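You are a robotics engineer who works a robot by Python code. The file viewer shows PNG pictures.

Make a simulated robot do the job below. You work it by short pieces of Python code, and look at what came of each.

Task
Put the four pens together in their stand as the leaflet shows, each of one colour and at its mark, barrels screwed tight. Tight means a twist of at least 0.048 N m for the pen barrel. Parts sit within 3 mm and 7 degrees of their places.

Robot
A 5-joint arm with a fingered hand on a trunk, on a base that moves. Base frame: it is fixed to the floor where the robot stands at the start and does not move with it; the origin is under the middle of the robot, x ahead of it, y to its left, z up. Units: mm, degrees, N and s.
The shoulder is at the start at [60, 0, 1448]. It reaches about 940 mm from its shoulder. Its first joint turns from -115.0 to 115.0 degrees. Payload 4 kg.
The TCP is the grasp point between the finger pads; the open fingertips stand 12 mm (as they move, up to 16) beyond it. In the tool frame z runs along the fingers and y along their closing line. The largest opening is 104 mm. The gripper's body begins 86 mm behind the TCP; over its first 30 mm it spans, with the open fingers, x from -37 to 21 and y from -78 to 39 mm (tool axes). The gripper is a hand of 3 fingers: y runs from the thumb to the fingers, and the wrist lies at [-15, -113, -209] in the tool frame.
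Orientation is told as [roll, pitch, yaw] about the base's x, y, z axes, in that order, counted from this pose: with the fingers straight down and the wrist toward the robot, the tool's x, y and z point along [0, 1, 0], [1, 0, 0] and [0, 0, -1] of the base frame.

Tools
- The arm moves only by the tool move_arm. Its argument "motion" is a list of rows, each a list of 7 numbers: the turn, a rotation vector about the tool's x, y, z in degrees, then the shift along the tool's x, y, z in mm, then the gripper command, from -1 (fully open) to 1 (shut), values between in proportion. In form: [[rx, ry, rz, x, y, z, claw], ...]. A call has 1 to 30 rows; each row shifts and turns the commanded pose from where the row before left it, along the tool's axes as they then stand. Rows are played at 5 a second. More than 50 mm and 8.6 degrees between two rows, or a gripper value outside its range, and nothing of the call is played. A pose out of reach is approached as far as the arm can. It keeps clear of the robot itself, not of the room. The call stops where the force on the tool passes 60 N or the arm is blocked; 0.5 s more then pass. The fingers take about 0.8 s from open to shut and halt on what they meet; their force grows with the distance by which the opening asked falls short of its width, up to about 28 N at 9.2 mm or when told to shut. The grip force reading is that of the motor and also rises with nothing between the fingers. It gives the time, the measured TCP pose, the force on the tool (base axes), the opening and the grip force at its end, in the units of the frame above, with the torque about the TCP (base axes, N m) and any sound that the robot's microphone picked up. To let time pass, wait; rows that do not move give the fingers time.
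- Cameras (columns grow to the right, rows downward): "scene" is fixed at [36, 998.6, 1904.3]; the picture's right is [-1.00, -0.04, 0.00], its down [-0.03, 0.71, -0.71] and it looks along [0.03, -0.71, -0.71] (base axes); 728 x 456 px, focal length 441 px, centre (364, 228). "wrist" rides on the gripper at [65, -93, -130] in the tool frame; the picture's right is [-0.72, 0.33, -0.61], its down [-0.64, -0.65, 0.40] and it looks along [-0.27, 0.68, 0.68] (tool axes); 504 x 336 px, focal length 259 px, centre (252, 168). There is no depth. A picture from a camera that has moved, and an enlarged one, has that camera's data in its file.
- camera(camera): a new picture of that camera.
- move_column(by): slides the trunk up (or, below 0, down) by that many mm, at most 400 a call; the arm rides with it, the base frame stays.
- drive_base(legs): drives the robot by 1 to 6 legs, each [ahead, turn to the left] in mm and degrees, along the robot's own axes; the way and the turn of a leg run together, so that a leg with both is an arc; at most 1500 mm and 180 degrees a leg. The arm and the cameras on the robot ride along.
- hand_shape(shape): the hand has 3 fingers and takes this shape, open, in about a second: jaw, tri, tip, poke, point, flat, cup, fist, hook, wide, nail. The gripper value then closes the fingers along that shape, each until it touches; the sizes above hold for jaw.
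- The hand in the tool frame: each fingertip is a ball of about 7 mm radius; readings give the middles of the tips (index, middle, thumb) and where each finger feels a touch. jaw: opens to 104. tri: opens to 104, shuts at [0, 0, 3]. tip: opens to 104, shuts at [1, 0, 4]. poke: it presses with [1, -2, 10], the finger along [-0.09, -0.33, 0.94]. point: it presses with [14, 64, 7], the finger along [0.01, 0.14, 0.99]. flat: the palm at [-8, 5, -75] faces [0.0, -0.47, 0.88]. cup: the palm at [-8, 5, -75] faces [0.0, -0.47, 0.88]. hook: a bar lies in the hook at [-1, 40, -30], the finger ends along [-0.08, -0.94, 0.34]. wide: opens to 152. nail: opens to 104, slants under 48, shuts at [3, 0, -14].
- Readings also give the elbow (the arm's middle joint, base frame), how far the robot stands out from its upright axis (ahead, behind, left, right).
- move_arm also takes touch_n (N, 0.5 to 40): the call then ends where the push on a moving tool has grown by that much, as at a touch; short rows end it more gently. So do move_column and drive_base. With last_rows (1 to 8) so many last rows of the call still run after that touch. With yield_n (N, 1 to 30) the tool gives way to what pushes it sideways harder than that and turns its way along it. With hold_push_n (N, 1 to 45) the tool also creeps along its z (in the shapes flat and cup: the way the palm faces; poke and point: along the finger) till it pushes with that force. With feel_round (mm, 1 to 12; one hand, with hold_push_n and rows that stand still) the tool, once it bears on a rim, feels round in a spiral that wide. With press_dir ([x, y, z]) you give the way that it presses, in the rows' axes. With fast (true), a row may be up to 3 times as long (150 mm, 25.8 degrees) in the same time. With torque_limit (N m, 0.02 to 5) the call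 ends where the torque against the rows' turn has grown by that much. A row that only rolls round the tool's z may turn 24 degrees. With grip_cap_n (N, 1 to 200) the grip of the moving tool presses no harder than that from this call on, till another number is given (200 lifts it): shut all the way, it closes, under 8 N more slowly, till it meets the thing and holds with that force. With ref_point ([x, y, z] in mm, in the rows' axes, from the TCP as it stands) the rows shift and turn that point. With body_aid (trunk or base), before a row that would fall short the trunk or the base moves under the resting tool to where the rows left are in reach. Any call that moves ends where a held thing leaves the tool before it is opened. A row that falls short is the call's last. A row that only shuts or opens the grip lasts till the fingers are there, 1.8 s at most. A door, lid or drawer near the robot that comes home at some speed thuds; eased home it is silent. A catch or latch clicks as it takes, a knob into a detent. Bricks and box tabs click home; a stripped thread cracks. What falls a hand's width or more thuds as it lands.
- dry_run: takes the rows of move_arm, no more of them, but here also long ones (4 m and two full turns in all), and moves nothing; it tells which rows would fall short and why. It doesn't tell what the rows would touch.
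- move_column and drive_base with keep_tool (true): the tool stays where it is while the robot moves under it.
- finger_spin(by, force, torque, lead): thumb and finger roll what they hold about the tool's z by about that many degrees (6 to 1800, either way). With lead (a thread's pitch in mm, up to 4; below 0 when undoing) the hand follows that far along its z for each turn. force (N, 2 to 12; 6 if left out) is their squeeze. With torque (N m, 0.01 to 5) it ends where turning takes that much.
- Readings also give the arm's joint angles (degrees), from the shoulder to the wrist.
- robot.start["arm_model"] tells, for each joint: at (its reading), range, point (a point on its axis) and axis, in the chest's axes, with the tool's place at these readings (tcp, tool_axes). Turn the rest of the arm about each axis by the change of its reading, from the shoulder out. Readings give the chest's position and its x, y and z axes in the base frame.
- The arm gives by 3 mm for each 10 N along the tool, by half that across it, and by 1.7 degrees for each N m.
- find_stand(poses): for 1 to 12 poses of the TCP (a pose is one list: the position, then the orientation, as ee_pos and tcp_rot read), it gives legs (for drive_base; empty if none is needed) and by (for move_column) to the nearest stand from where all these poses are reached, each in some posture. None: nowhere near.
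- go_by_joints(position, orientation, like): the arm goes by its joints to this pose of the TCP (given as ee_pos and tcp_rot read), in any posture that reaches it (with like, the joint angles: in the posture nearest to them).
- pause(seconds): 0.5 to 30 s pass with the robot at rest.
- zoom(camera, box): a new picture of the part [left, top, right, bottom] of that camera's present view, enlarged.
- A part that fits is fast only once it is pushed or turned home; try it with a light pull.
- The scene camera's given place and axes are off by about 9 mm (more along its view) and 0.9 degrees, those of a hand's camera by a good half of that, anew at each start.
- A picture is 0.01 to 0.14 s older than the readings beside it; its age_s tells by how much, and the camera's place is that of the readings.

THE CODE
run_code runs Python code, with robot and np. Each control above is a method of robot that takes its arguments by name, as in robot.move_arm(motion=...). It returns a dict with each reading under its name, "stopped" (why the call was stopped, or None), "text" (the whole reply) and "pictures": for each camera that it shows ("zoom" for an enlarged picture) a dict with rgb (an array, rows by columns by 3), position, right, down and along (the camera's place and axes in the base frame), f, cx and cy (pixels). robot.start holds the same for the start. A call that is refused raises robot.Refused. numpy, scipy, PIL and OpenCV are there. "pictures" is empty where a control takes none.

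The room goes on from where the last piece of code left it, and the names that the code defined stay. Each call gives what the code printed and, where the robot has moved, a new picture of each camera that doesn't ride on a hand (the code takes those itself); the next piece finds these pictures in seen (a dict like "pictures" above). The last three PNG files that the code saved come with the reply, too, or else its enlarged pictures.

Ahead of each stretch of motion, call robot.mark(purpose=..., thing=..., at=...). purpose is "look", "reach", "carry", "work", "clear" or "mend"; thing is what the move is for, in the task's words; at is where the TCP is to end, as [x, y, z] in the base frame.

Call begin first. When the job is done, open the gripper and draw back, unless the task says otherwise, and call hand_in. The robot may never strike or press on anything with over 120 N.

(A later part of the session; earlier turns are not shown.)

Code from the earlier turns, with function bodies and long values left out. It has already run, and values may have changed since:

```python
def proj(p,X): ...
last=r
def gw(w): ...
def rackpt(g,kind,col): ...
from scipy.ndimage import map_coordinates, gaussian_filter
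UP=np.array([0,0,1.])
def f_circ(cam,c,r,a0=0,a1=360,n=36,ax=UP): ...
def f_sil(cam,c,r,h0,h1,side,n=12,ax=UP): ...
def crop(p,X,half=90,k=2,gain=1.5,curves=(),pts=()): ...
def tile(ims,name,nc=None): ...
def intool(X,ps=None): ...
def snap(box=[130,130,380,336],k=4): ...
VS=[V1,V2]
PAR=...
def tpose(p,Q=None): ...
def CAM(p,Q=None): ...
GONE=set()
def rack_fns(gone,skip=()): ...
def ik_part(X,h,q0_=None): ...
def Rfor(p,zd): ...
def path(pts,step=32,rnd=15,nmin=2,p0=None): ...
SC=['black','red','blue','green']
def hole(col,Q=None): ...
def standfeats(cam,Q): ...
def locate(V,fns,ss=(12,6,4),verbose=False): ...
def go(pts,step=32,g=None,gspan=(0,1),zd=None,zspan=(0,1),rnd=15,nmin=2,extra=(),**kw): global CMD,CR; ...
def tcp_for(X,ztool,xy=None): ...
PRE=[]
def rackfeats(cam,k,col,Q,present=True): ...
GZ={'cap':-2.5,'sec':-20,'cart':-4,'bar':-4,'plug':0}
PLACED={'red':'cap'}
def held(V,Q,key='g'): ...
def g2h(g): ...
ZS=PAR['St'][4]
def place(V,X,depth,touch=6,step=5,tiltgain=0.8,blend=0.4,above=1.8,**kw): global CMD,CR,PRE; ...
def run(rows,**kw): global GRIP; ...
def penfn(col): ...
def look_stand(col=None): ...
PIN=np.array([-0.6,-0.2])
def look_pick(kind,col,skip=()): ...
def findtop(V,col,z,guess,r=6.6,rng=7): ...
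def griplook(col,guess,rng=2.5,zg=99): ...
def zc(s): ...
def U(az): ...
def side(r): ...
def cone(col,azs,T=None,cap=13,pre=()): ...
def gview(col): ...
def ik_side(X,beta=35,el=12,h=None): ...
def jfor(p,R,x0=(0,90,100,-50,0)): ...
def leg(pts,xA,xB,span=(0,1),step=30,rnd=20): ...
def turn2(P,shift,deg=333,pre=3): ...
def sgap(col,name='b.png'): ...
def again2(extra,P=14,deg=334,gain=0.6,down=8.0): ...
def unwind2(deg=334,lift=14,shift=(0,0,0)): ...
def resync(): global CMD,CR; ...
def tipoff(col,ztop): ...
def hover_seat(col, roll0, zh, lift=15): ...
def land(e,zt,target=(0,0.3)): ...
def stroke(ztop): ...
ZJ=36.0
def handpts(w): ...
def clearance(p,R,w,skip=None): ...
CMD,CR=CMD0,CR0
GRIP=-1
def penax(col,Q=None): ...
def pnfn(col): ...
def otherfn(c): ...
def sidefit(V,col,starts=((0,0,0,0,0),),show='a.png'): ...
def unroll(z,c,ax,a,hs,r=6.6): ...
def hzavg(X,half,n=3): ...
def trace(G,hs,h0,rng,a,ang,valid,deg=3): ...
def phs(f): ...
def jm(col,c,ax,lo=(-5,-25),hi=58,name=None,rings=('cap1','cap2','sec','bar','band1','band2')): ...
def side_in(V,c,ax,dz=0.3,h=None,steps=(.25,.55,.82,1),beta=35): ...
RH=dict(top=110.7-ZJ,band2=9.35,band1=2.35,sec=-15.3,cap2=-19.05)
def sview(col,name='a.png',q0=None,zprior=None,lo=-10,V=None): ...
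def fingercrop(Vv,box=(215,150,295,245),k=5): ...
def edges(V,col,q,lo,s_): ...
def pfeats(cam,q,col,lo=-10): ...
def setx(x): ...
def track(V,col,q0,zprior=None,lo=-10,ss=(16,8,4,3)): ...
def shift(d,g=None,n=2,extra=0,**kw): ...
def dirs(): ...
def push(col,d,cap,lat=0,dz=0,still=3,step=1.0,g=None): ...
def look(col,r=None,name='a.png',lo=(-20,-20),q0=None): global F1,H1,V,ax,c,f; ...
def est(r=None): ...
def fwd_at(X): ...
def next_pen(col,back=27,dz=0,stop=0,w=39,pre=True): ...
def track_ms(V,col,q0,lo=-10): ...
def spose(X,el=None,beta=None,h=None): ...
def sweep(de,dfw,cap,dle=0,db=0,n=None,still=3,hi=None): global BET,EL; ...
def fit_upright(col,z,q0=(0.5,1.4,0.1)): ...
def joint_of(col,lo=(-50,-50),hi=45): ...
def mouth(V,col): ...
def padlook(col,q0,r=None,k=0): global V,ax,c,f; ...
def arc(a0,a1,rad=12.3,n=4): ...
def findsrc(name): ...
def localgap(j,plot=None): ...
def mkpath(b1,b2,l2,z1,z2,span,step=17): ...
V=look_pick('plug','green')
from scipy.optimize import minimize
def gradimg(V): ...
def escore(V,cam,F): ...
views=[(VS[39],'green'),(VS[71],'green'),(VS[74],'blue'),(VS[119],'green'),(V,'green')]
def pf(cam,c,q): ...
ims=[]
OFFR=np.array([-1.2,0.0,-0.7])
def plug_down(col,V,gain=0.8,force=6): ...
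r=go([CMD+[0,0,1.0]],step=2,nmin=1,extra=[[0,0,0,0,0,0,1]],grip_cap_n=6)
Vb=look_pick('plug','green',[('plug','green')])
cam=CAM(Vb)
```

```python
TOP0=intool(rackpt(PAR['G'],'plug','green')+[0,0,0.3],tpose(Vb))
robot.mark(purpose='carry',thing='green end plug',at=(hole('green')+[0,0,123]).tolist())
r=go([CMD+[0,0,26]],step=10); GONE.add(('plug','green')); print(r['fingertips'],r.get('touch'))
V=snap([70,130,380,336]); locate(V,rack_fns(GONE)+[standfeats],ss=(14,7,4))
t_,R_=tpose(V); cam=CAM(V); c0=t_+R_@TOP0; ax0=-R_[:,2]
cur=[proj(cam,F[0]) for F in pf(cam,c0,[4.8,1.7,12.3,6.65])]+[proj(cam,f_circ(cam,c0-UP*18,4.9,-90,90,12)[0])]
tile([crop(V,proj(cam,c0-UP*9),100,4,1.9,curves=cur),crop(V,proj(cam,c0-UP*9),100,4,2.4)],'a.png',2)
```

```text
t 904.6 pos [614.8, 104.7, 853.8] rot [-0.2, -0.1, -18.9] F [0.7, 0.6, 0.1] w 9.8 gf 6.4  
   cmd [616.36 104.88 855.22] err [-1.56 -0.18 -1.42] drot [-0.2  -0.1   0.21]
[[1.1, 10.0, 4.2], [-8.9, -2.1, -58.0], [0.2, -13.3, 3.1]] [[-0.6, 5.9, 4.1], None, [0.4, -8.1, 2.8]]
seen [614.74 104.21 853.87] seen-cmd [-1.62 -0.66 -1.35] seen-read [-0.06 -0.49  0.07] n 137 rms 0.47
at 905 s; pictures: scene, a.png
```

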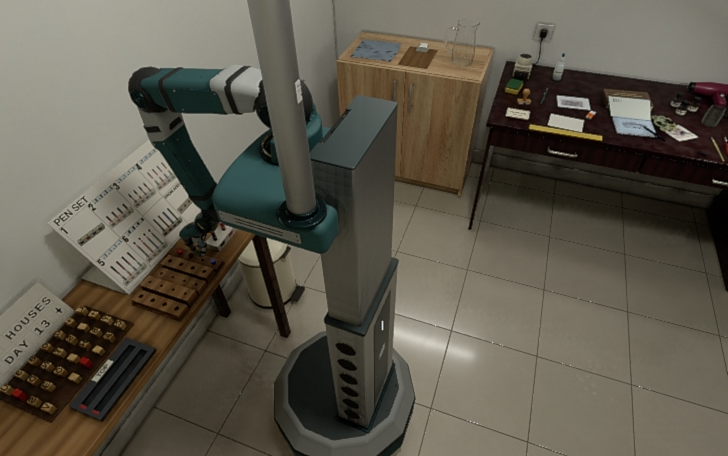

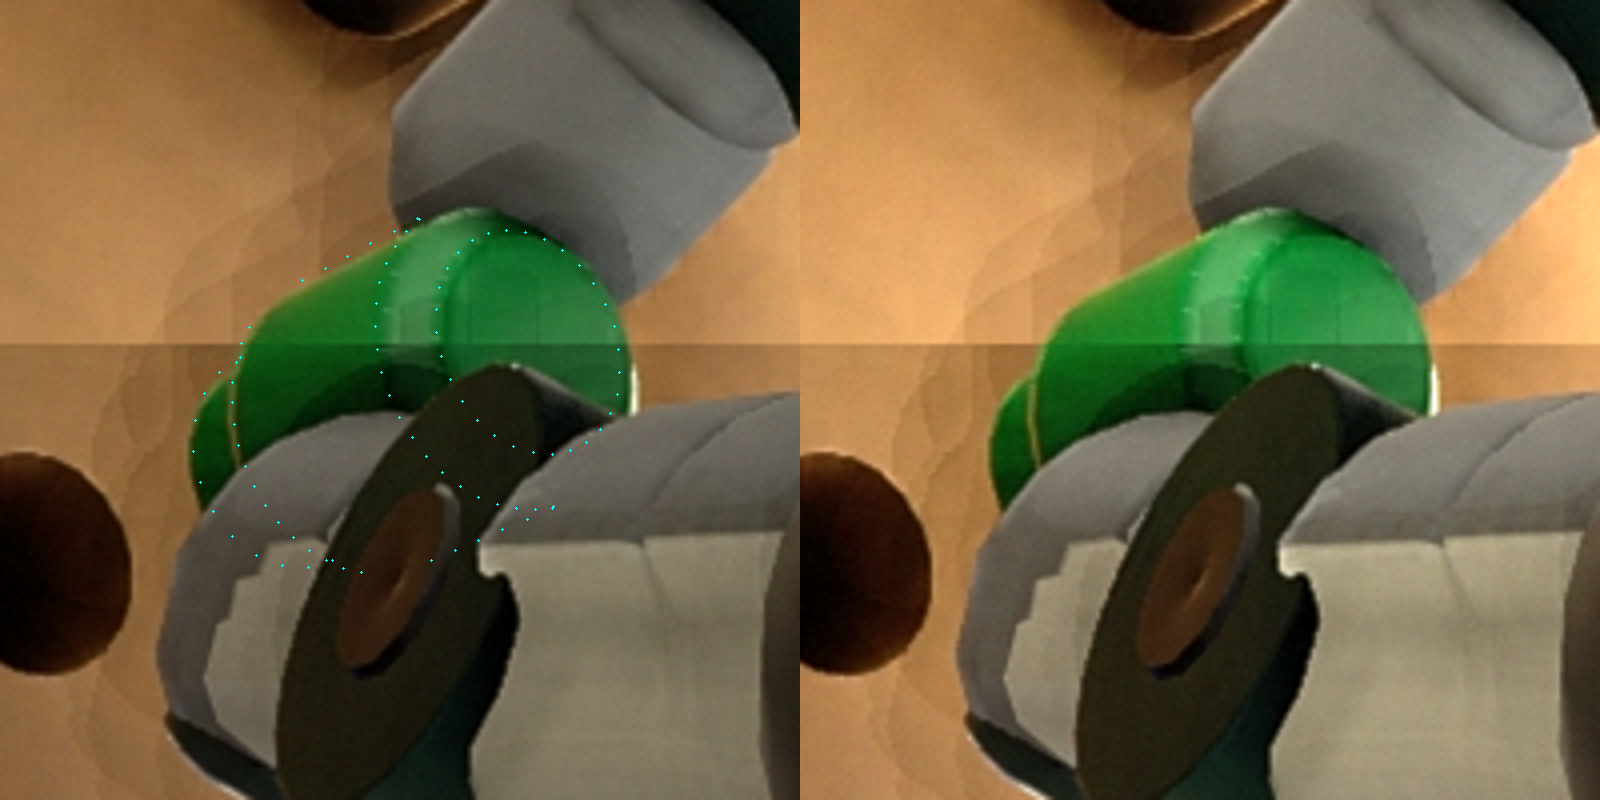

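```python
LP=18.3
def plugfe(cam,c,ax,sh=True):
    top=c+ax*LP
    F=[f_circ(cam,top,5.05,-200,-15,22,ax),f_circ(cam,top-ax*1.8,6.62,-110,-12,14,ax),f_circ(cam,top-ax*12.3,6.62,-85,-12,12,ax),f_sil(cam,top,6.62,-11.3,-3,-1,10,ax)]
    if sh: F.append(f_circ(cam,c,4.95,-80,-5,10,ax))
    return F
def plugfit(V,g0,sig=(0.7,0.9,0.3,3,3),sh=True,starts=((0,0),(0,2.5),(0,-2.5),(2.5,0),(-2.5,0))):
    cam=CAM(V); g0=np.array(g0,float); sig=np.array(sig,float)
    def f_(g):
        PAR['g']=g; c,ax=held(V,PAR); return -sum(escore(V,cam,F) for F in plugfe(cam,c,ax,sh))+0.03*(((g-g0)/sig)**2).sum()
    res=[]
    for s_ in starts:
        for dy in(0,-.6):
            x0=g0+np.r_[0,dy,0,s_]; res.append(minimize(f_,x0,method='Nelder-Mead',options=dict(initial_simplex=np.vstack([x0,x0+np.diag([.3,.3,.2,1.5,1.5])]),maxfev=350)))
    res.sort(key=lambda o:o.fun); PAR['g']=res[0].x
    print('g',np.round(PAR['g'],2),'score %.2f'%res[0].fun,'end in tool',np.round(g2h(PAR['g'])[:3],2),'| others',[(np.round(o.x,1).tolist(),round(o.fun,2)) for o in res[1:4]])
    return held(V,PAR)
def plugview(V,extra=(),half=100,k=4,up_=9,gain=1.9):
    cam=CAM(V); c,ax=held(V,PAR); return crop(V,proj(cam,c+ax*up_),half,k,gain,curves=[proj(cam,F[0]) for F in plugfe(cam,c,ax)]+[proj(cam,F[0]) for F in extra])
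c,ax=plugfit(V,[TOP0[0],TOP0[1]-0.4,TOP0[2]+LP,0,0]); print(TOP0); tile([plugview(V)],'a.png'); GPL=PAR['g'].copy()
```

```text
g [-0.98 -0.28 18.34 -0.45  2.26] score -4.93 end in tool [-0.87 -0.87 18.34] | others [([-1.0, -0.3, 18.3, -0.4, 2.3], np.float64(-4.93)), ([-1.0, -0.3, 18.3, -0.4, 2.3], np.float64(-4.93)), ([-1.0, -0.3, 18.3, -0.4, 2.3], np.float64(-4.93))]
[-0.62 -0.18  0.1 ]
at 905 s; pictures: a.png
```

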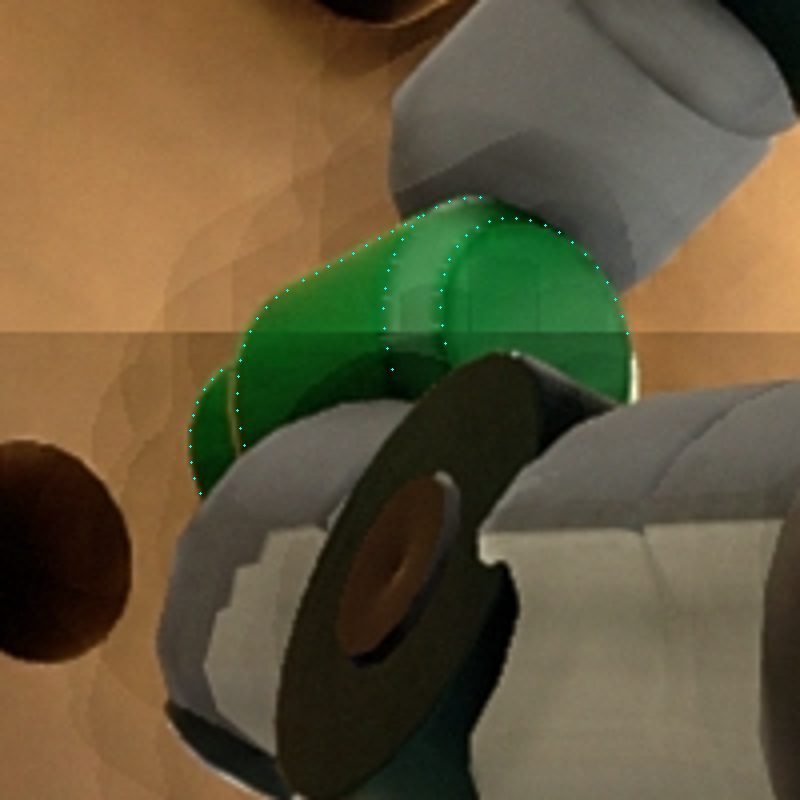

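```python
HB=111.25; OFFS=np.array([-0.9,0.2,-1.0])
def plug_carry(col,g,gap=6.5,zov=975):
    h=g2h(g); pt,Rt=ik_part(hole(col)+[0,0,HB+gap],h); hv=pt-OFFS
    robot.mark(purpose='carry',thing=f'{col} end plug',at=(pt-[0,0,gap+6]).tolist())
    d=hv-CMD; d[2]=0; L=np.linalg.norm(d); d/=L
    # the point where the way comes within 42 mm of the first pen
    ss=np.arange(0,L,1.); near=[s_ for s_ in ss if min(np.linalg.norm((CMD+d*s_-hole(c_))[:2]) for c_ in SC)<42][0]
    pts=[np.r_[(CMD+d*(near*0.8))[:2],zov],np.r_[hv[:2],zov]-d*6,hv]
    PP,s=path(pts,32,22); cl=[clearance(p,Rfor(p,-UP),13)[0] for p in PP]
    ce=[min(np.linalg.norm((p-UP*19)-np.r_[hole(c_)[:2],min(p[2]-19,ZS+HB+(12.5 if PLACED[c_]=='plug' else 0))])-(7 if p[2]-19<ZS+HB else 0) for c_ in SC) for p in PP]
    print('hand',cl,'plug end',np.round(ce)); assert min(cl)>=7 and min(ce)>=5
    r=go(pts,step=32,zd=Rt[:,2],rnd=22); print('   tips',r['fingertips'][0],r['fingertips'][2],'touch',r.get('touch'))
    return look_stand(col)
V=plug_carry('green',GPL)
c,ax=plugfit(V,GPL,sig=(.4,.4,.2,2,2),sh=False,starts=((0,0),))
d_=findtop(V,'green',HB,(0,0),rng=4); SP=hole('green')+[d_[0],d_[1],HB]; cam=CAM(V); print('end - mouth',c-SP,'axis',ax[:2]*57.3)
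tile([plugview(V,[f_circ(cam,SP,6.6),f_circ(cam,SP,5.15)],half=120,k=3.5,up_=3)],'a.png')
```

```text
hand [np.float64(49.0), np.float64(50.0), np.float64(45.0), np.float64(43.0), np.float64(46.0), np.float64(37.0), np.float64(20.0), np.float64(25.0), np.float64(20.0), np.float64(24.0), np.float64(19.0), np.float64(24.0), np.float64(19.0), np.float64(11.0)] plug end [73. 69. 63. 57. 49. 41. 19. 29. 18. 26. 18. 30. 18.  7.]
t 907.8 pos [546.5, -116.2, 964.1] rot [-0.6, -2.2, -48.4] F [-0.6, 0.5, -0.6] w 8.7 gf 2.9  
   cmd [ 546.36 -116.44  964.64] err [ 0.14  0.24 -0.54] drot [-0.15  0.06  0.23]
   tips [1.0, 10.5, 4.5] [0.2, -13.3, 3.1] touch [[0.9, 6.4, 3.5], None, [0.2, -8.2, 2.9]]
seen [ 546.16 -116.22  963.62] seen-cmd [-0.21  0.23 -1.02] seen-read [-0.34 -0.02 -0.48] n 38 rms 0.21
g [-0.43 -0.34 18.37  0.41  1.31] score -4.29 end in tool [-0.54 -0.68 18.37] | others [([-0.4, -0.3, 18.3, 0.5, 1.3], np.float64(-4.29))]
green top offset [-0.21  0.65]
end - mouth [ 1.26 -0.54  6.45] axis [0.03 1.27]
at 908 s; pictures: scene, a.png
```

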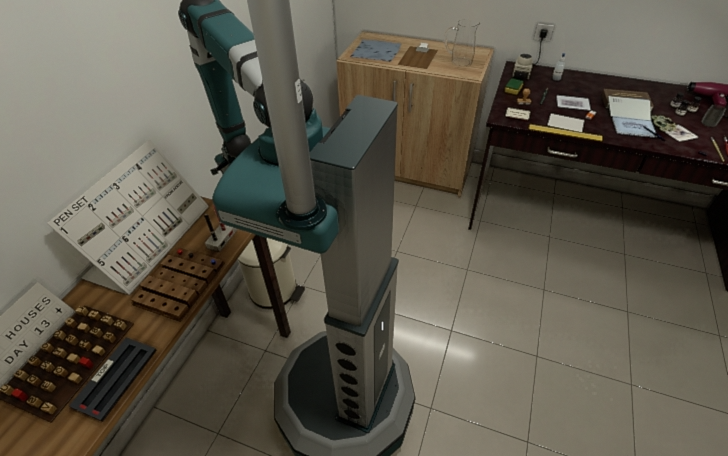

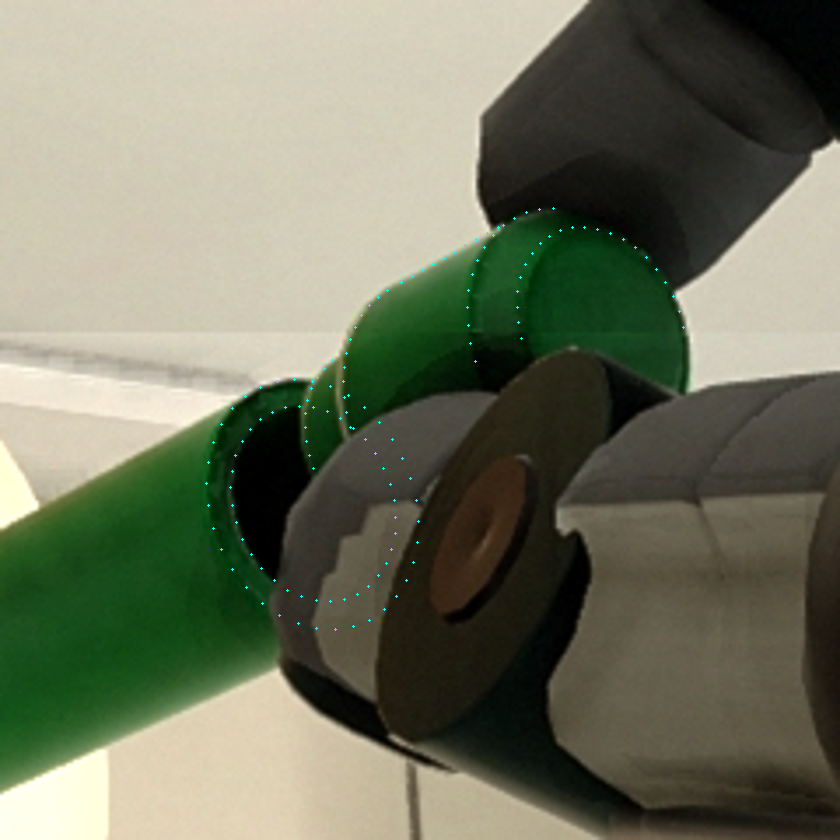

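```python
OFFS=np.array([-0.7,0.1,-0.8]); PAR['g']=(PAR['g']+GPL)/2
r=place(V,SP,7.0,touch=5,step=3,tiltgain=0.8,blend=0.4,above=2.0,grip_cap_n=9)
def plug_state(col,g0):
    global V,c,ax
    V=look_stand(col); c,ax=plugfit(V,g0,sig=(.5,.5,1.0,3,3),sh=False,starts=((0,0),)); cam=CAM(V)
    print('end - hole',c-hole(col),' head bottom above barrel top %.2f'%((c+ax*(LP-12.3))[2]-ZS-HB),'axis',ax[:2]*57.3)
    tile([plugview(V,[f_circ(cam,np.r_[c[:2],ZS+HB],6.6,-90,30,12)],half=120,k=3.5,up_=3)],'a.png')
plug_state('green',PAR['g'].copy())
```

```text
t 909.9 pos [545.4, -116.0, 951.8] rot [-0.2, -2.0, -48.9] F [0.2, 0.6, 1.7] w 7.5 gf 4.3  
   cmd [ 545.55 -116.11  951.18] err [-0.15  0.11  0.62] drot [-0.18 -0.57  0.38]
   tips [1.0, 10.5, 4.5] [0.8, -12.8, 2.6] touch [[-0.5, 6.0, 4.2], None, [-0.1, -7.5, 3.6]] ['heard: snap']
seen [ 545.22 -115.74  951.37] seen-cmd [-0.33  0.37  0.19] seen-read [-0.18  0.26 -0.43] n 41 rms 0.24
g [-0.69 -0.23 18.32  1.55  1.94] score -4.11 end in tool [-1.09 -0.73 18.32] | others [([-0.8, -0.5, 18.7, -1.1, 2.7], np.float64(-3.79))]
end - hole [ -0.31   0.4  105.49]  head bottom above barrel top 0.24 axis [1.25 1.13]
at 910 s; pictures: scene, a.png
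```

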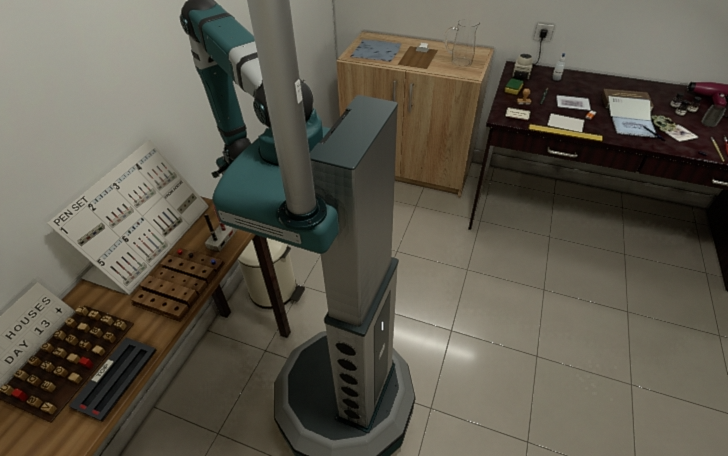

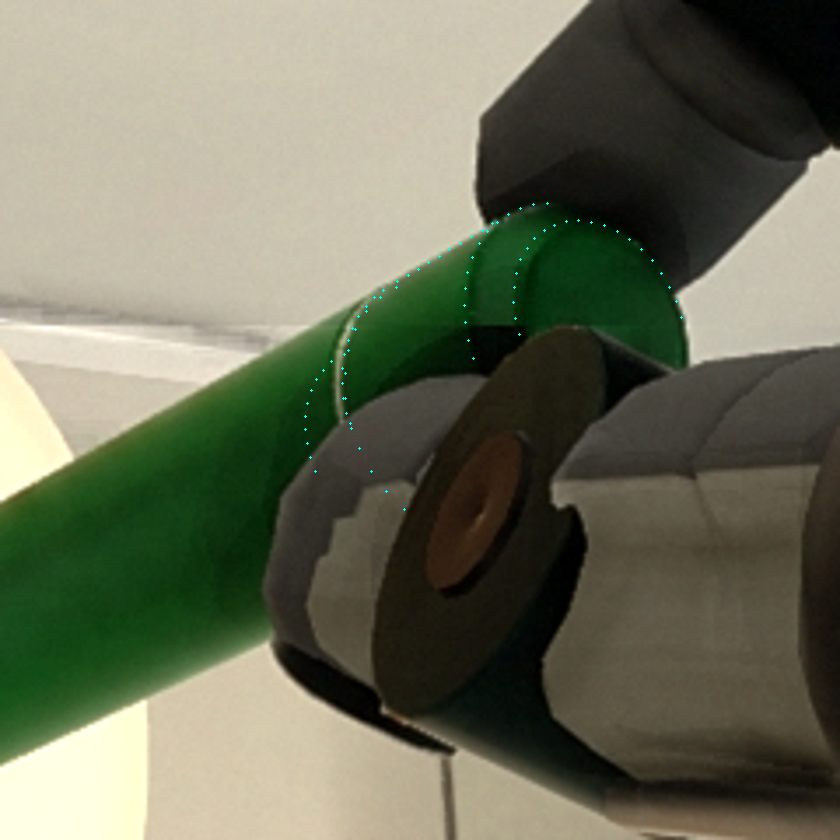

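```python
robot.mark(purpose='work',thing='green end plug',at=(CMD+[0,0,4]).tolist())
V0=V; g0=PAR['g'].copy()
r=go([CMD+[0,0,4.5]],step=3); plug_state('green',g0)
cam=CAM(V); cam0=CAM(V0)
tile([plugview(V,half=120,k=2.5,up_=3)]+[crop(v,proj(k_,hole('green')+[0,0,25]),120,2.5,1.9,curves=[proj(k_,f_circ(k_,hole('green')+[0,0,ZJ+RH[q]],6.6,-60,60,10)[0]) for q in('band2','cap1')]) for v,k_ in((V0,cam0),(V,cam))],'a.png',3)
```

```text
t 910.8 pos [544.7, -115.8, 955.0] rot [-0.2, -2.0, -48.9] F [-0.3, 1.1, 0.2] w 8.1 gf 3.9  
   cmd [ 545.55 -116.11  955.68] err [-0.85  0.31 -0.68] drot [-0.18 -0.57  0.38]
seen [ 545.14 -116.05  955.62] seen-cmd [-0.41  0.06 -0.06] seen-read [ 0.44 -0.25  0.62] n 39 rms 0.34
g [-0.75 -0.31 18.28  1.05  2.21] score -4.21 end in tool [-1.02 -0.88 18.28] | others [([-0.8, -0.2, 18.4, 1.2, 2.4], np.float64(-4.21))]
end - hole [ -0.44   0.23 109.78]  head bottom above barrel top 4.53 axis [1.06 0.64]
at 911 s; pictures: scene, a.png
```

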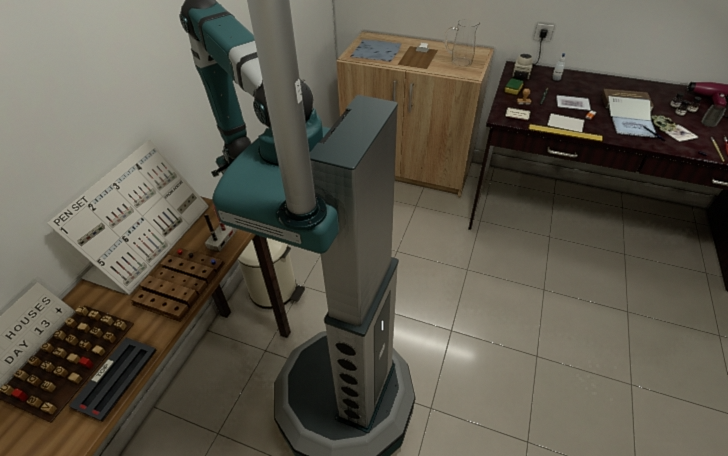

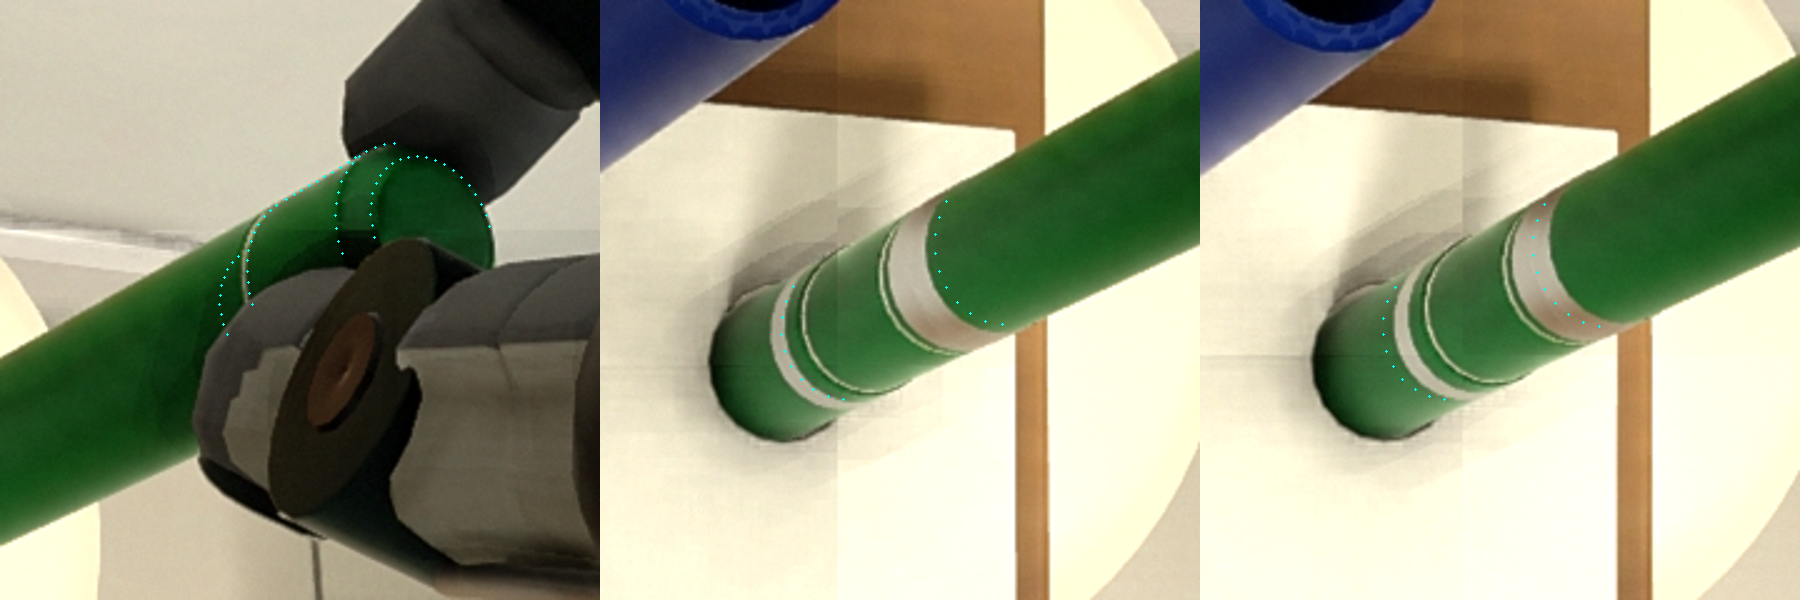

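```python
def plug_next(done,col,down=4.3):
    global PRE,CMD,CR,GRIP
    PLACED[done]='plug'
    robot.mark(purpose='work',thing=f'{done} end plug',at=(CMD-[0,0,down]).tolist())
    r=go([CMD-[0,0,down]],step=3)
    robot.mark(purpose='clear',thing=f'{done} end plug',at=(CMD+[0,0,20]).tolist())
    X=rackpt(PAR['G'],'plug',col); hv=tcp_for(X,17)-OFFR
    r=run([[0,0,0,0,0,0,gw(22)]])
    robot.mark(purpose='reach',thing=f'{col} end plug',at=tcp_for(X,0.5).tolist())
    zov=973; d=hv-CMD; d[2]=0; L=np.linalg.norm(d); d/=L
    far=[s_ for s_ in np.arange(0,L,1.) if min(np.linalg.norm((CMD+d*s_-hole(c_))[:2]) for c_ in SC)<40][-1]
    pts=[np.r_[CMD[:2],zov+2],np.r_[(CMD+d*min(far+12,L-6))[:2],zov],np.r_[hv[:2],hv[2]+25]-d*1.5,hv]
    PP,s=path(pts,32,18); cl=[int(clearance(p,Rfor(p,-UP),22)[0]) for p in PP]; print(cl); assert min(cl[2:])>=10
    go(pts,step=32,zd=-UP,rnd=18)
    return look_pick('plug',col)
_pen=penfn
V=plug_next('green','blue')
def rackview(V,col): cam=CAM(V); return crop(V,proj(cam,rackpt(PAR['G'],'plug',col)),130,2.4,1.7,curves=[proj(cam,F[0]) for _,F in rackfeats(cam,'plug',col,PAR)])
tile([rackview(V,'blue')],'a.png')
```

```text
t 911.6 pos [546.6, -115.5, 951.3] rot [-0.3, -2.0, -48.9] F [0.4, 0.1, 0.5] w 8.1 gf 4.1  
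   cmd [ 545.55 -116.11  951.38] err [ 1.05  0.61 -0.08] drot [-0.28 -0.57  0.38]
t 912.9 pos [546.4, -115.5, 951.3] rot [-0.3, -2.0, -48.9] F [-0.6, 0.5, -0.2] w 23.8 gf 0.0  
[12, 20, 26, 17, 23, 15, 21, 20, 33, 38, 35, 40, 37, 36, 37]
t 916.4 pos [574.0, 118.8, 844.2] rot [-0.1, -0.1, -19.0] F [0.3, 0.7, 0.5] w 23.2 gf 0.0  
   cmd [575.27 118.28 845.51] err [-1.27  0.52 -1.31] drot [-0.1  -0.1   0.24]
seen [573.84 118.53 843.83] seen-cmd [-1.44  0.26 -1.68] seen-read [-0.16 -0.27 -0.37] n 89 rms 0.32
part top in tool [-0.75  0.1  16.02]
at 916 s; pictures: scene, a.png
```

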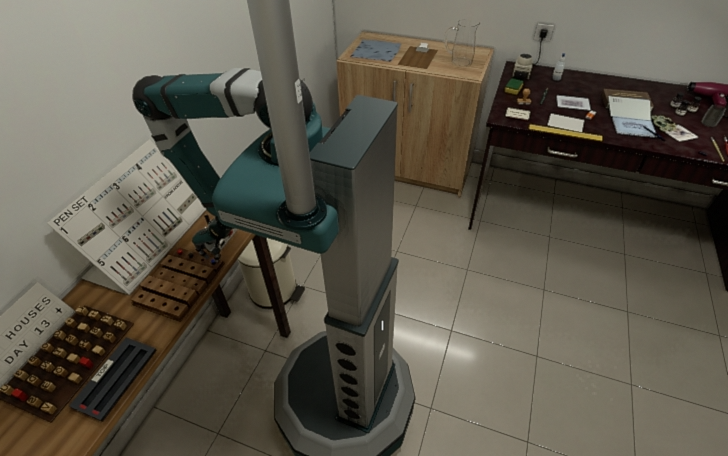

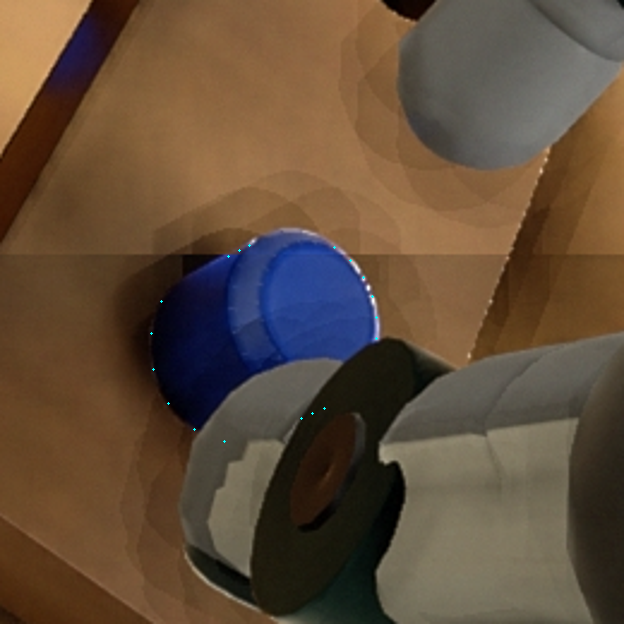

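```python
GZ['plug']=0.55
def plug_pick(col,V):
    global TOP0,GPL,Vb
    Vb,e=plug_down(col,V)
    if abs(e[0])>0.8 or abs(e[1])>1.5 or e[2]>0.7 or last.get('touch'):
        dz=e[2]*.9 if not last.get('touch') else -0.9
        r=go([CMD+CR@np.r_[e[:2]*.8,dz]],step=2,nmin=1,extra=[[0,0,0,0,0,0,1]],grip_cap_n=6)
    else: r=run([[0,0,0,0,0,0,1]],grip_cap_n=6)
    print('   tips',r['fingertips'][0],r['fingertips'][2],'touch',r.get('touch'))
    Vb=look_pick('plug',col,[('plug',col)]); TOP0=intool(rackpt(PAR['G'],'plug',col)+[0,0,0.3],tpose(Vb))
    assert r['touch'][0] and r['touch'][2] and 6<r['gripper_width']<14 and TOP0[2]<1.4
    robot.mark(purpose='carry',thing=f'{col} end plug',at=(hole(col)+[0,0,123]).tolist())
    r=go([CMD+[0,0,24]],step=10); GONE.add(('plug',col)); print(r['fingertips'],r.get('touch'))
    V=snap([70,130,380,336]); locate(V,rack_fns(GONE)+[standfeats],ss=(14,7,4))
    plugfit(V,[TOP0[0],TOP0[1]-0.3,TOP0[2]+LP,0,1]); GPL=PAR['g'].copy(); tile([plugview(V,k=3.2)],'a.png'); return V
V=plug_pick('blue',V)
```

```text
t 917.4 pos [573.0, 119.1, 827.7] rot [-0.1, -0.1, -19.0] F [0.4, 0.5, 1.5] w 23.2 gf 0.0  
   cmd [575.46 118.07 830.05] err [-2.46  1.03 -2.35] drot [-0.1  -0.1   0.26]
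seen [573.46 118.77 828.29] seen-cmd [-2.01  0.7  -1.76] seen-read [ 0.46 -0.33  0.59] n 59 rms 0.44
part top in tool [-0.87  0.54  0.48]
e [-0.27  0.74 -0.07] F [0.4, 0.5, 1.5] [[2.8, 20.1, 11.8], None, None]
t 918.8 pos [573.5, 118.6, 828.3] rot [-0.1, 0.0, -19.1] F [-0.1, 0.4, -0.7] w 10.1 gf 5.4  
   cmd [575.95 117.67 830.95] err [-2.45  0.93 -2.65] drot [-0.1 -0.   0.2]
   tips [0.4, 11.9, 4.4] [0.2, -12.2, 3.9] touch [[1.5, 6.7, 4.4], None, [-0.2, -6.2, 2.7]]
seen [574.2  117.91 829.15] seen-cmd [-1.75  0.24 -1.8 ] seen-read [ 0.7  -0.69  0.85] n 64 rms 0.54
part top in tool [-0.3  -0.44  1.33]
t 920.1 pos [574.3, 118.8, 853.9] rot [-0.2, -0.1, -19.1] F [-0.2, -0.1, -0.8] w 8.8 gf 6.4  
   cmd [575.95 117.67 854.95] err [-1.65  1.13 -1.05] drot [-0.2 -0.1  0.2]
[[0.4, 11.9, 4.4], [-9.0, -1.6, -58.5], [0.2, -12.2, 3.9]] [[0.9, 6.8, 3.5], None, [-0.1, -5.4, 3.2]]
seen [574.04 117.76 854.56] seen-cmd [-1.92  0.09 -0.39] seen-read [-0.26 -1.04  0.66] n 119 rms 0.41
g [-0.26  1.36 19.12  0.55  4.68] score -5.05 end in tool [-0.41  0.08 19.12] | others [([-0.3, 1.4, 19.1, 0.5, 4.7], np.float64(-5.05)), ([-0.3, 1.4, 19.1, 0.5, 4.7], np.float64(-5.05)), ([-0.2, 1.4, 19.1, 0.8, 4.7], np.float64(-5.05))]
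at 920 s; pictures: scene, a.png
```

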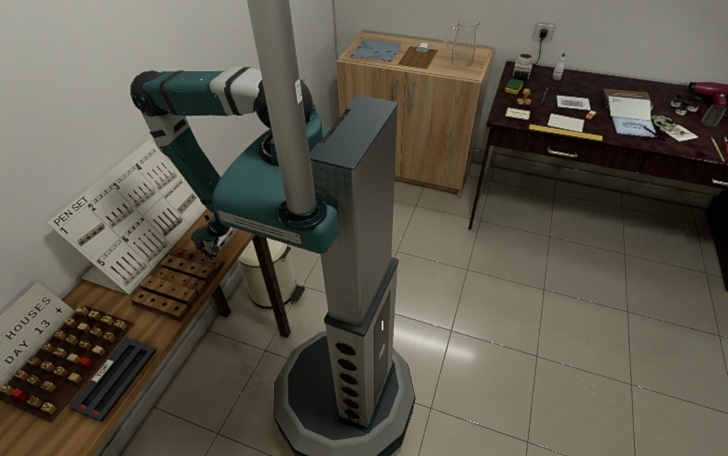

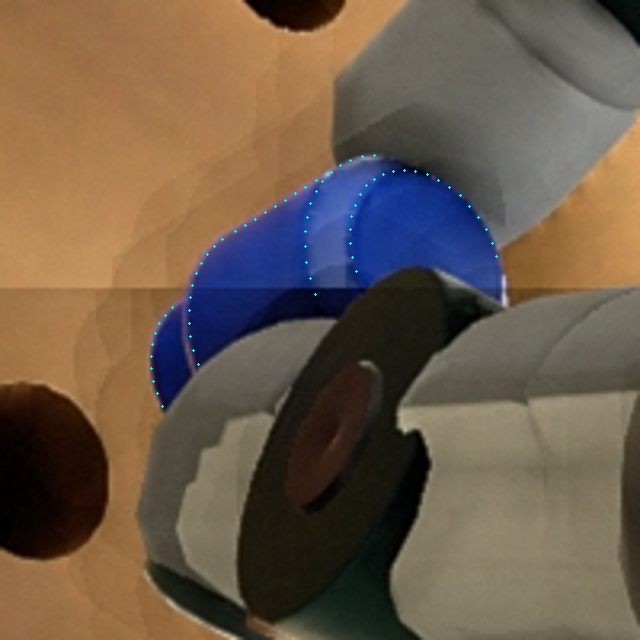

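```python
def plug_hover(col):
    global V,c,ax,SP
    V=plug_carry(col,GPL)
    c,ax=plugfit(V,GPL,sig=(.4,.4,.2,2,2),sh=False,starts=((0,0),(0,-1.5)))
    d_=findtop(V,col,HB,(0,0),rng=4); SP=hole(col)+[d_[0],d_[1],HB]; cam=CAM(V); print('end - mouth',c-SP,'axis',ax[:2]*57.3)
    tile([plugview(V,[f_circ(cam,SP,6.6),f_circ(cam,SP,5.15)],half=120,k=3.2,up_=3)],'a.png')
OFFS=np.array([-0.3,0.3,-0.8]); plug_hover('blue')
```

```text
hand [np.float64(33.0), np.float64(35.0), np.float64(35.0), np.float64(37.0), np.float64(39.0), np.float64(30.0), np.float64(18.0), np.float64(22.0), np.float64(17.0), np.float64(24.0), np.float64(18.0), np.float64(10.0)] plug end [82. 76. 69. 61. 51. 44. 29. 32. 21. 31. 18.  7.]
t 922.8 pos [559.6, -67.7, 964.4] rot [0.2, -4.9, -44.1] F [-0.6, -0.3, -1.1] w 8.8 gf 5.8  
   cmd [559.4  -68.24 965.14] err [ 0.2   0.54 -0.74] drot [-0.35 -0.23  0.4 ]
   tips [0.4, 11.9, 4.4] [0.2, -12.2, 3.9] touch [[1.7, 6.5, 3.6], None, [0.5, -6.0, 2.7]]
seen [559.04 -67.34 963.79] seen-cmd [-0.36  0.91 -1.35] seen-read [-0.56  0.36 -0.61] n 70 rms 0.30
g [-0.05  1.24 19.14  1.18  3.05] score -4.34 end in tool [-0.38  0.41 19.14] | others [([-0.1, 1.2, 19.1, 1.2, 3.0], np.float64(-4.34)), ([-0.2, 1.5, 19.1, 0.0, 5.0], np.float64(-4.3)), ([0.0, 1.0, 19.2, 0.4, 5.3], np.float64(-4.06))]
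blue top offset [0.75 0.95]
end - mouth [-0.57 -0.64  5.96] axis [-0.64  1.89]
at 923 s; pictures: scene, a.png
```

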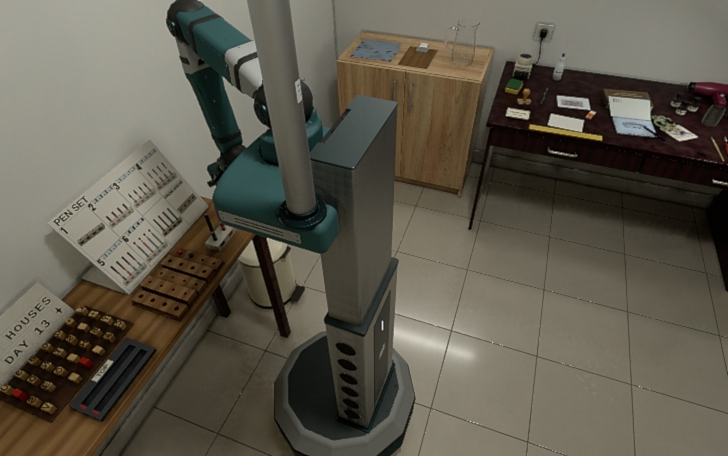

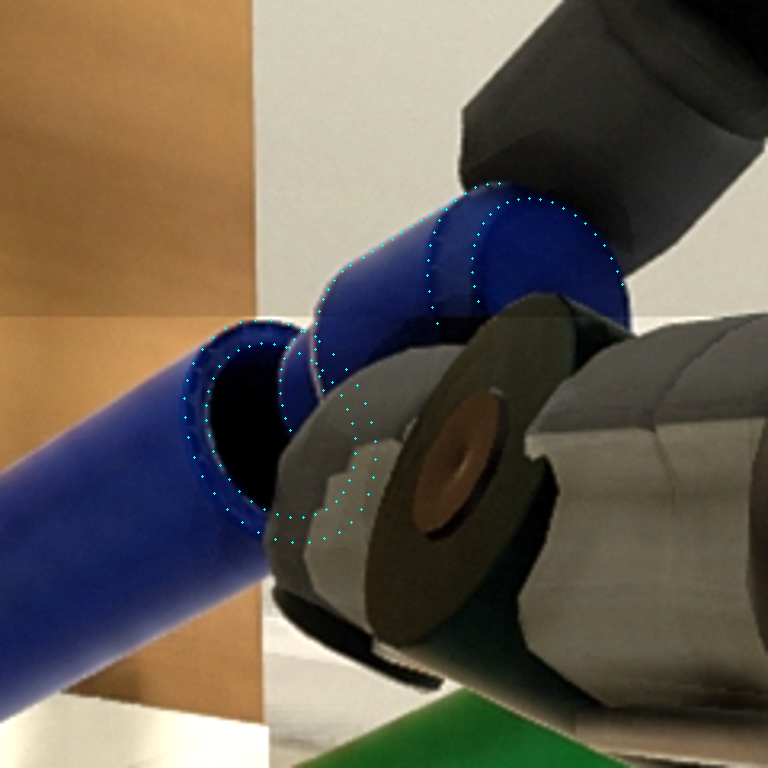

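```python
PAR['g']=(PAR['g']+GPL)/2
r=place(V,SP,7.0,touch=5,step=3,tiltgain=0.9,blend=0.3,above=2.0,grip_cap_n=7)
plug_state('blue',PAR['g'].copy())
```

```text
t 924.7 pos [558.8, -67.9, 953.1] rot [0.5, -3.8, -44.4] F [-0.4, 0.1, 1.3] w 10.9 gf 6.6  
   cmd [560.29 -67.95 952.23] err [-1.49  0.05  0.87] drot [-0.28 -0.33  0.32]
   tips [0.4, 11.9, 4.4] [-0.2, -10.9, 2.6] touch [[1.5, 7.8, 2.7], None, [-0.1, -6.1, 2.5]] []
seen [560.16 -68.35 952.01] seen-cmd [-0.13 -0.4  -0.22] seen-read [ 1.36 -0.45 -1.09] n 66 rms 0.30
g [-0.03  1.49 18.8  -0.16  5.62] score -4.45 end in tool [ 0.01 -0.01 18.8 ] | others [([0.0, 1.3, 18.6, -0.1, 5.5], np.float64(-4.45))]
end - hole [  1.05   0.2  105.7 ]  head bottom above barrel top 0.45 axis [ 0.86 -1.81]
at 925 s; pictures: scene, a.png
```

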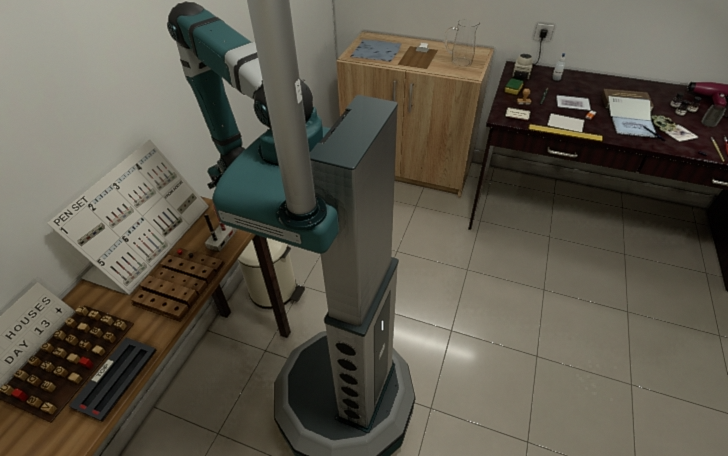

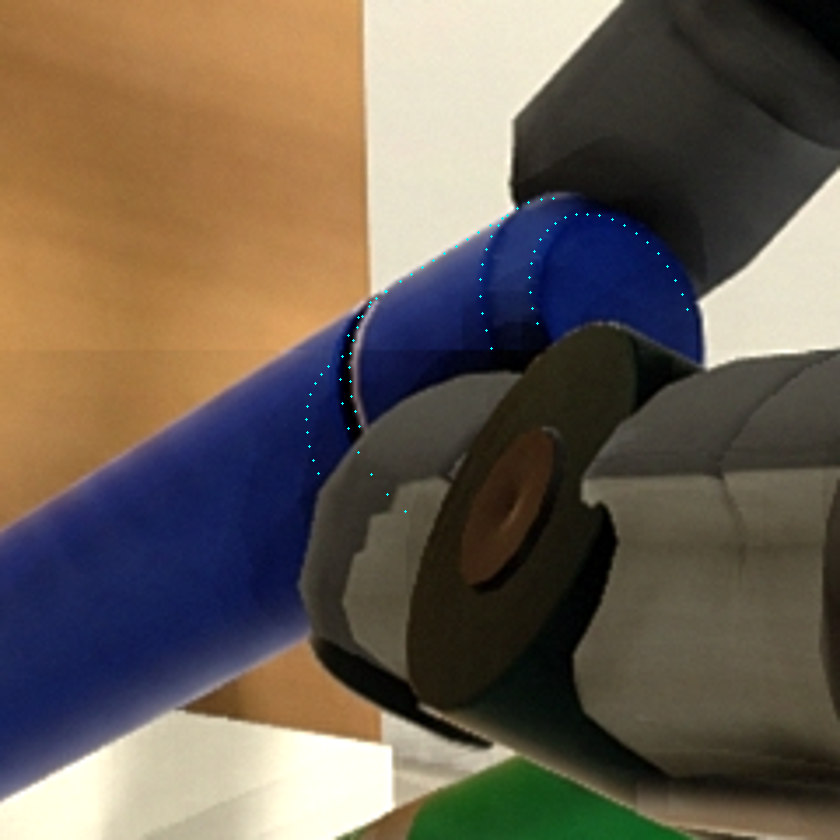

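```python
robot.mark(purpose='work',thing='blue end plug',at=(CMD-[0,0,2.5]).tolist())
r=go([CMD-[0,0,2.6]],step=1.5,touch_n=7,grip_cap_n=9); print(r.get('touch'),[l for l in r['text'].split('\n') if 'hear' in l])
plug_state('blue',PAR['g'].copy())
```

```text
t 925.5 pos [559.5, -68.4, 951.4] rot [0.6, -3.8, -44.4] F [0.5, -0.3, 5.5] w 8.8 gf 9.1  
   cmd [560.29 -67.95 949.63] err [-0.79 -0.45  1.77] drot [-0.18 -0.33  0.32]
[[1.6, 8.4, 3.9], None, [-0.2, -6.2, 3.1]] ['heard: snap']
seen [560.23 -68.28 950.67] seen-cmd [-0.06 -0.33  1.04] seen-read [ 0.73  0.12 -0.73] n 68 rms 0.46
g [ 0.33  1.61 18.47  0.04  7.21] score -4.14 end in tool [ 0.31 -0.27 18.47] | others [([0.3, 1.6, 18.4, 0.1, 7.3], np.float64(-4.14))]
end - hole [  1.14   0.67 104.69]  head bottom above barrel top -0.57 axis [ 2.11 -2.76]
at 926 s; pictures: scene, a.png
```

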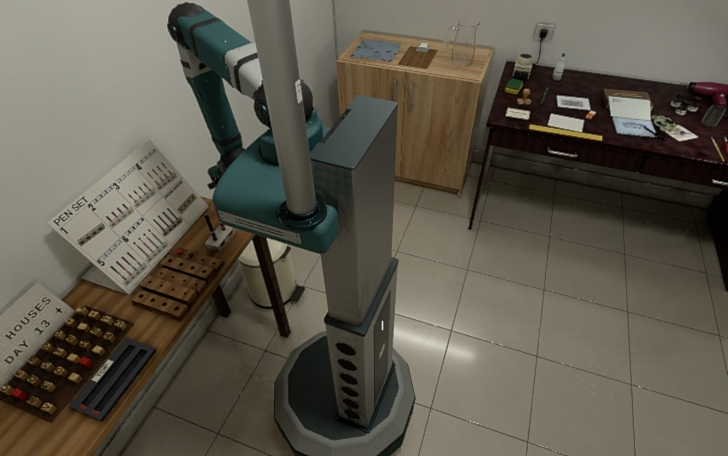

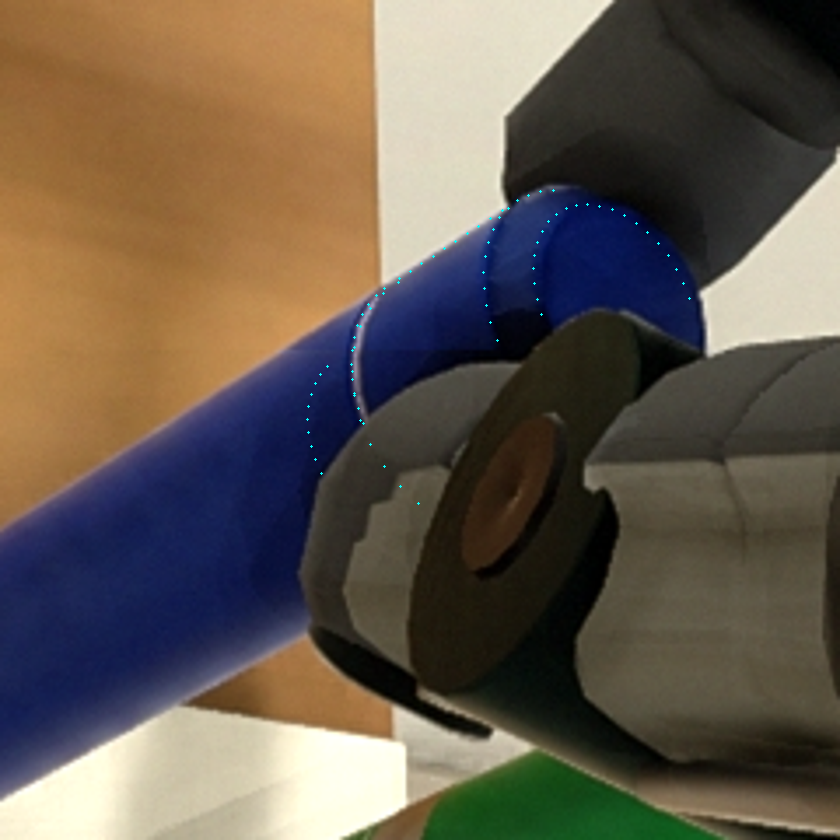

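```python
def plug_pull(col,d=5.0):
    robot.mark(purpose='work',thing=f'{col} end plug',at=(CMD+[0,0,d]).tolist())
    V0=V; g0=PAR['g'].copy(); r=go([CMD+[0,0,d]],step=3); plug_state(col,g0); cam=CAM(V); cam0=CAM(V0)
    tile([plugview(V,half=120,k=2.2,up_=3)]+[crop(v,proj(k_,hole(col)+[0,0,25]),120,2.2,1.9,curves=[proj(k_,f_circ(k_,hole(col)+[0,0,ZJ+RH[q]],6.6,-60,60,10)[0]) for q in('band2','cap1')]) for v,k_ in((V0,cam0),(V,cam))],'a.png',3)
plug_pull('blue',5.5)
```

```text
t 926.4 pos [559.1, -67.4, 954.2] rot [0.5, -3.7, -44.4] F [0.1, 0.3, -0.5] w 8.4 gf 8.7  
   cmd [560.29 -67.95 955.13] err [-1.19  0.55 -0.93] drot [-0.28 -0.23  0.32]
seen [560.11 -68.02 954.46] seen-cmd [-0.19 -0.07 -0.67] seen-read [ 1.01 -0.62  0.26] n 64 rms 0.38
g [ 0.26  1.5  18.66  0.75  6.35] score -4.37 end in tool [ 0.06 -0.18 18.66] | others [([0.3, 1.5, 18.6, 0.8, 6.4], np.float64(-4.37))]
end - hole [  0.89   0.68 108.28]  head bottom above barrel top 3.02 axis [ 2.05 -1.66]
at 926 s; pictures: scene, a.png
```

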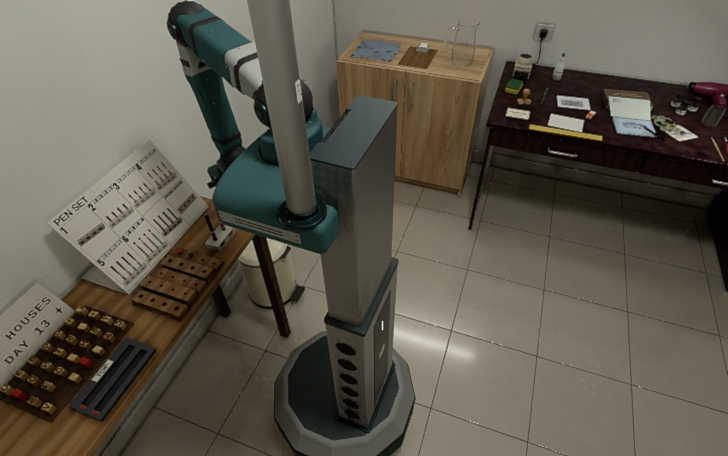

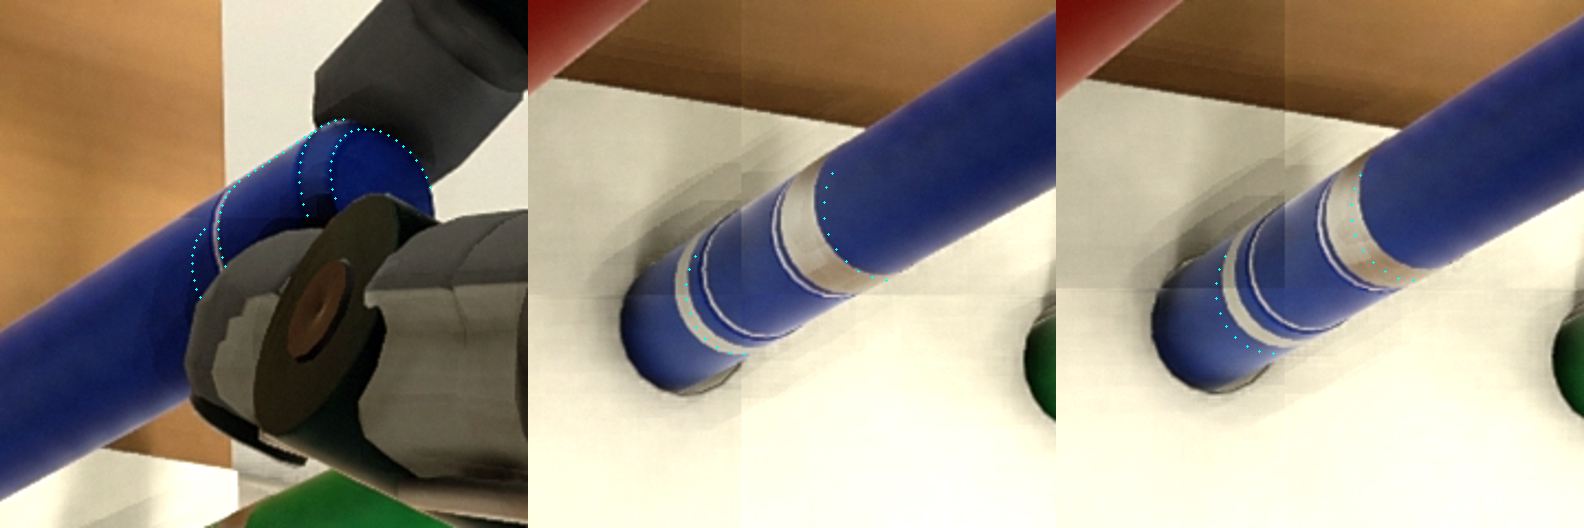

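```python
OFFR=np.array([-1.5,0.3,-1.2]); V=plug_next('blue','red',down=3.6); tile([rackview(V,'red')],'a.png')
```

```text
t 927.1 pos [559.4, -67.6, 951.8] rot [0.5, -3.7, -44.4] F [0.2, -0.6, 1.0] w 8.4 gf 9.0  
   cmd [560.29 -67.95 951.53] err [-0.89  0.35  0.27] drot [-0.28 -0.23  0.32]
t 928.4 pos [559.3, -67.6, 951.8] rot [0.5, -3.7, -44.4] F [0.5, 0.2, -0.7] w 21.7 gf 0.1  
[12, 24, 19, 19, 22, 18, 24, 35, 38, 38, 38, 39]
t 931.2 pos [697.7, 80.5, 843.9] rot [-0.3, 0.1, -18.3] F [0.1, 0.7, 0.8] w 21.4 gf 0.0  
   cmd [698.37  78.07 846.01] err [-0.67  2.43 -2.11] drot [-0.3   0.1   0.63]
seen [696.6   79.87 844.24] seen-cmd [-1.77  1.8  -1.78] seen-read [-1.1  -0.63  0.34] n 77 rms 0.64
part top in tool [-1.86  0.52 16.43]
at 931 s; pictures: scene, a.png
```

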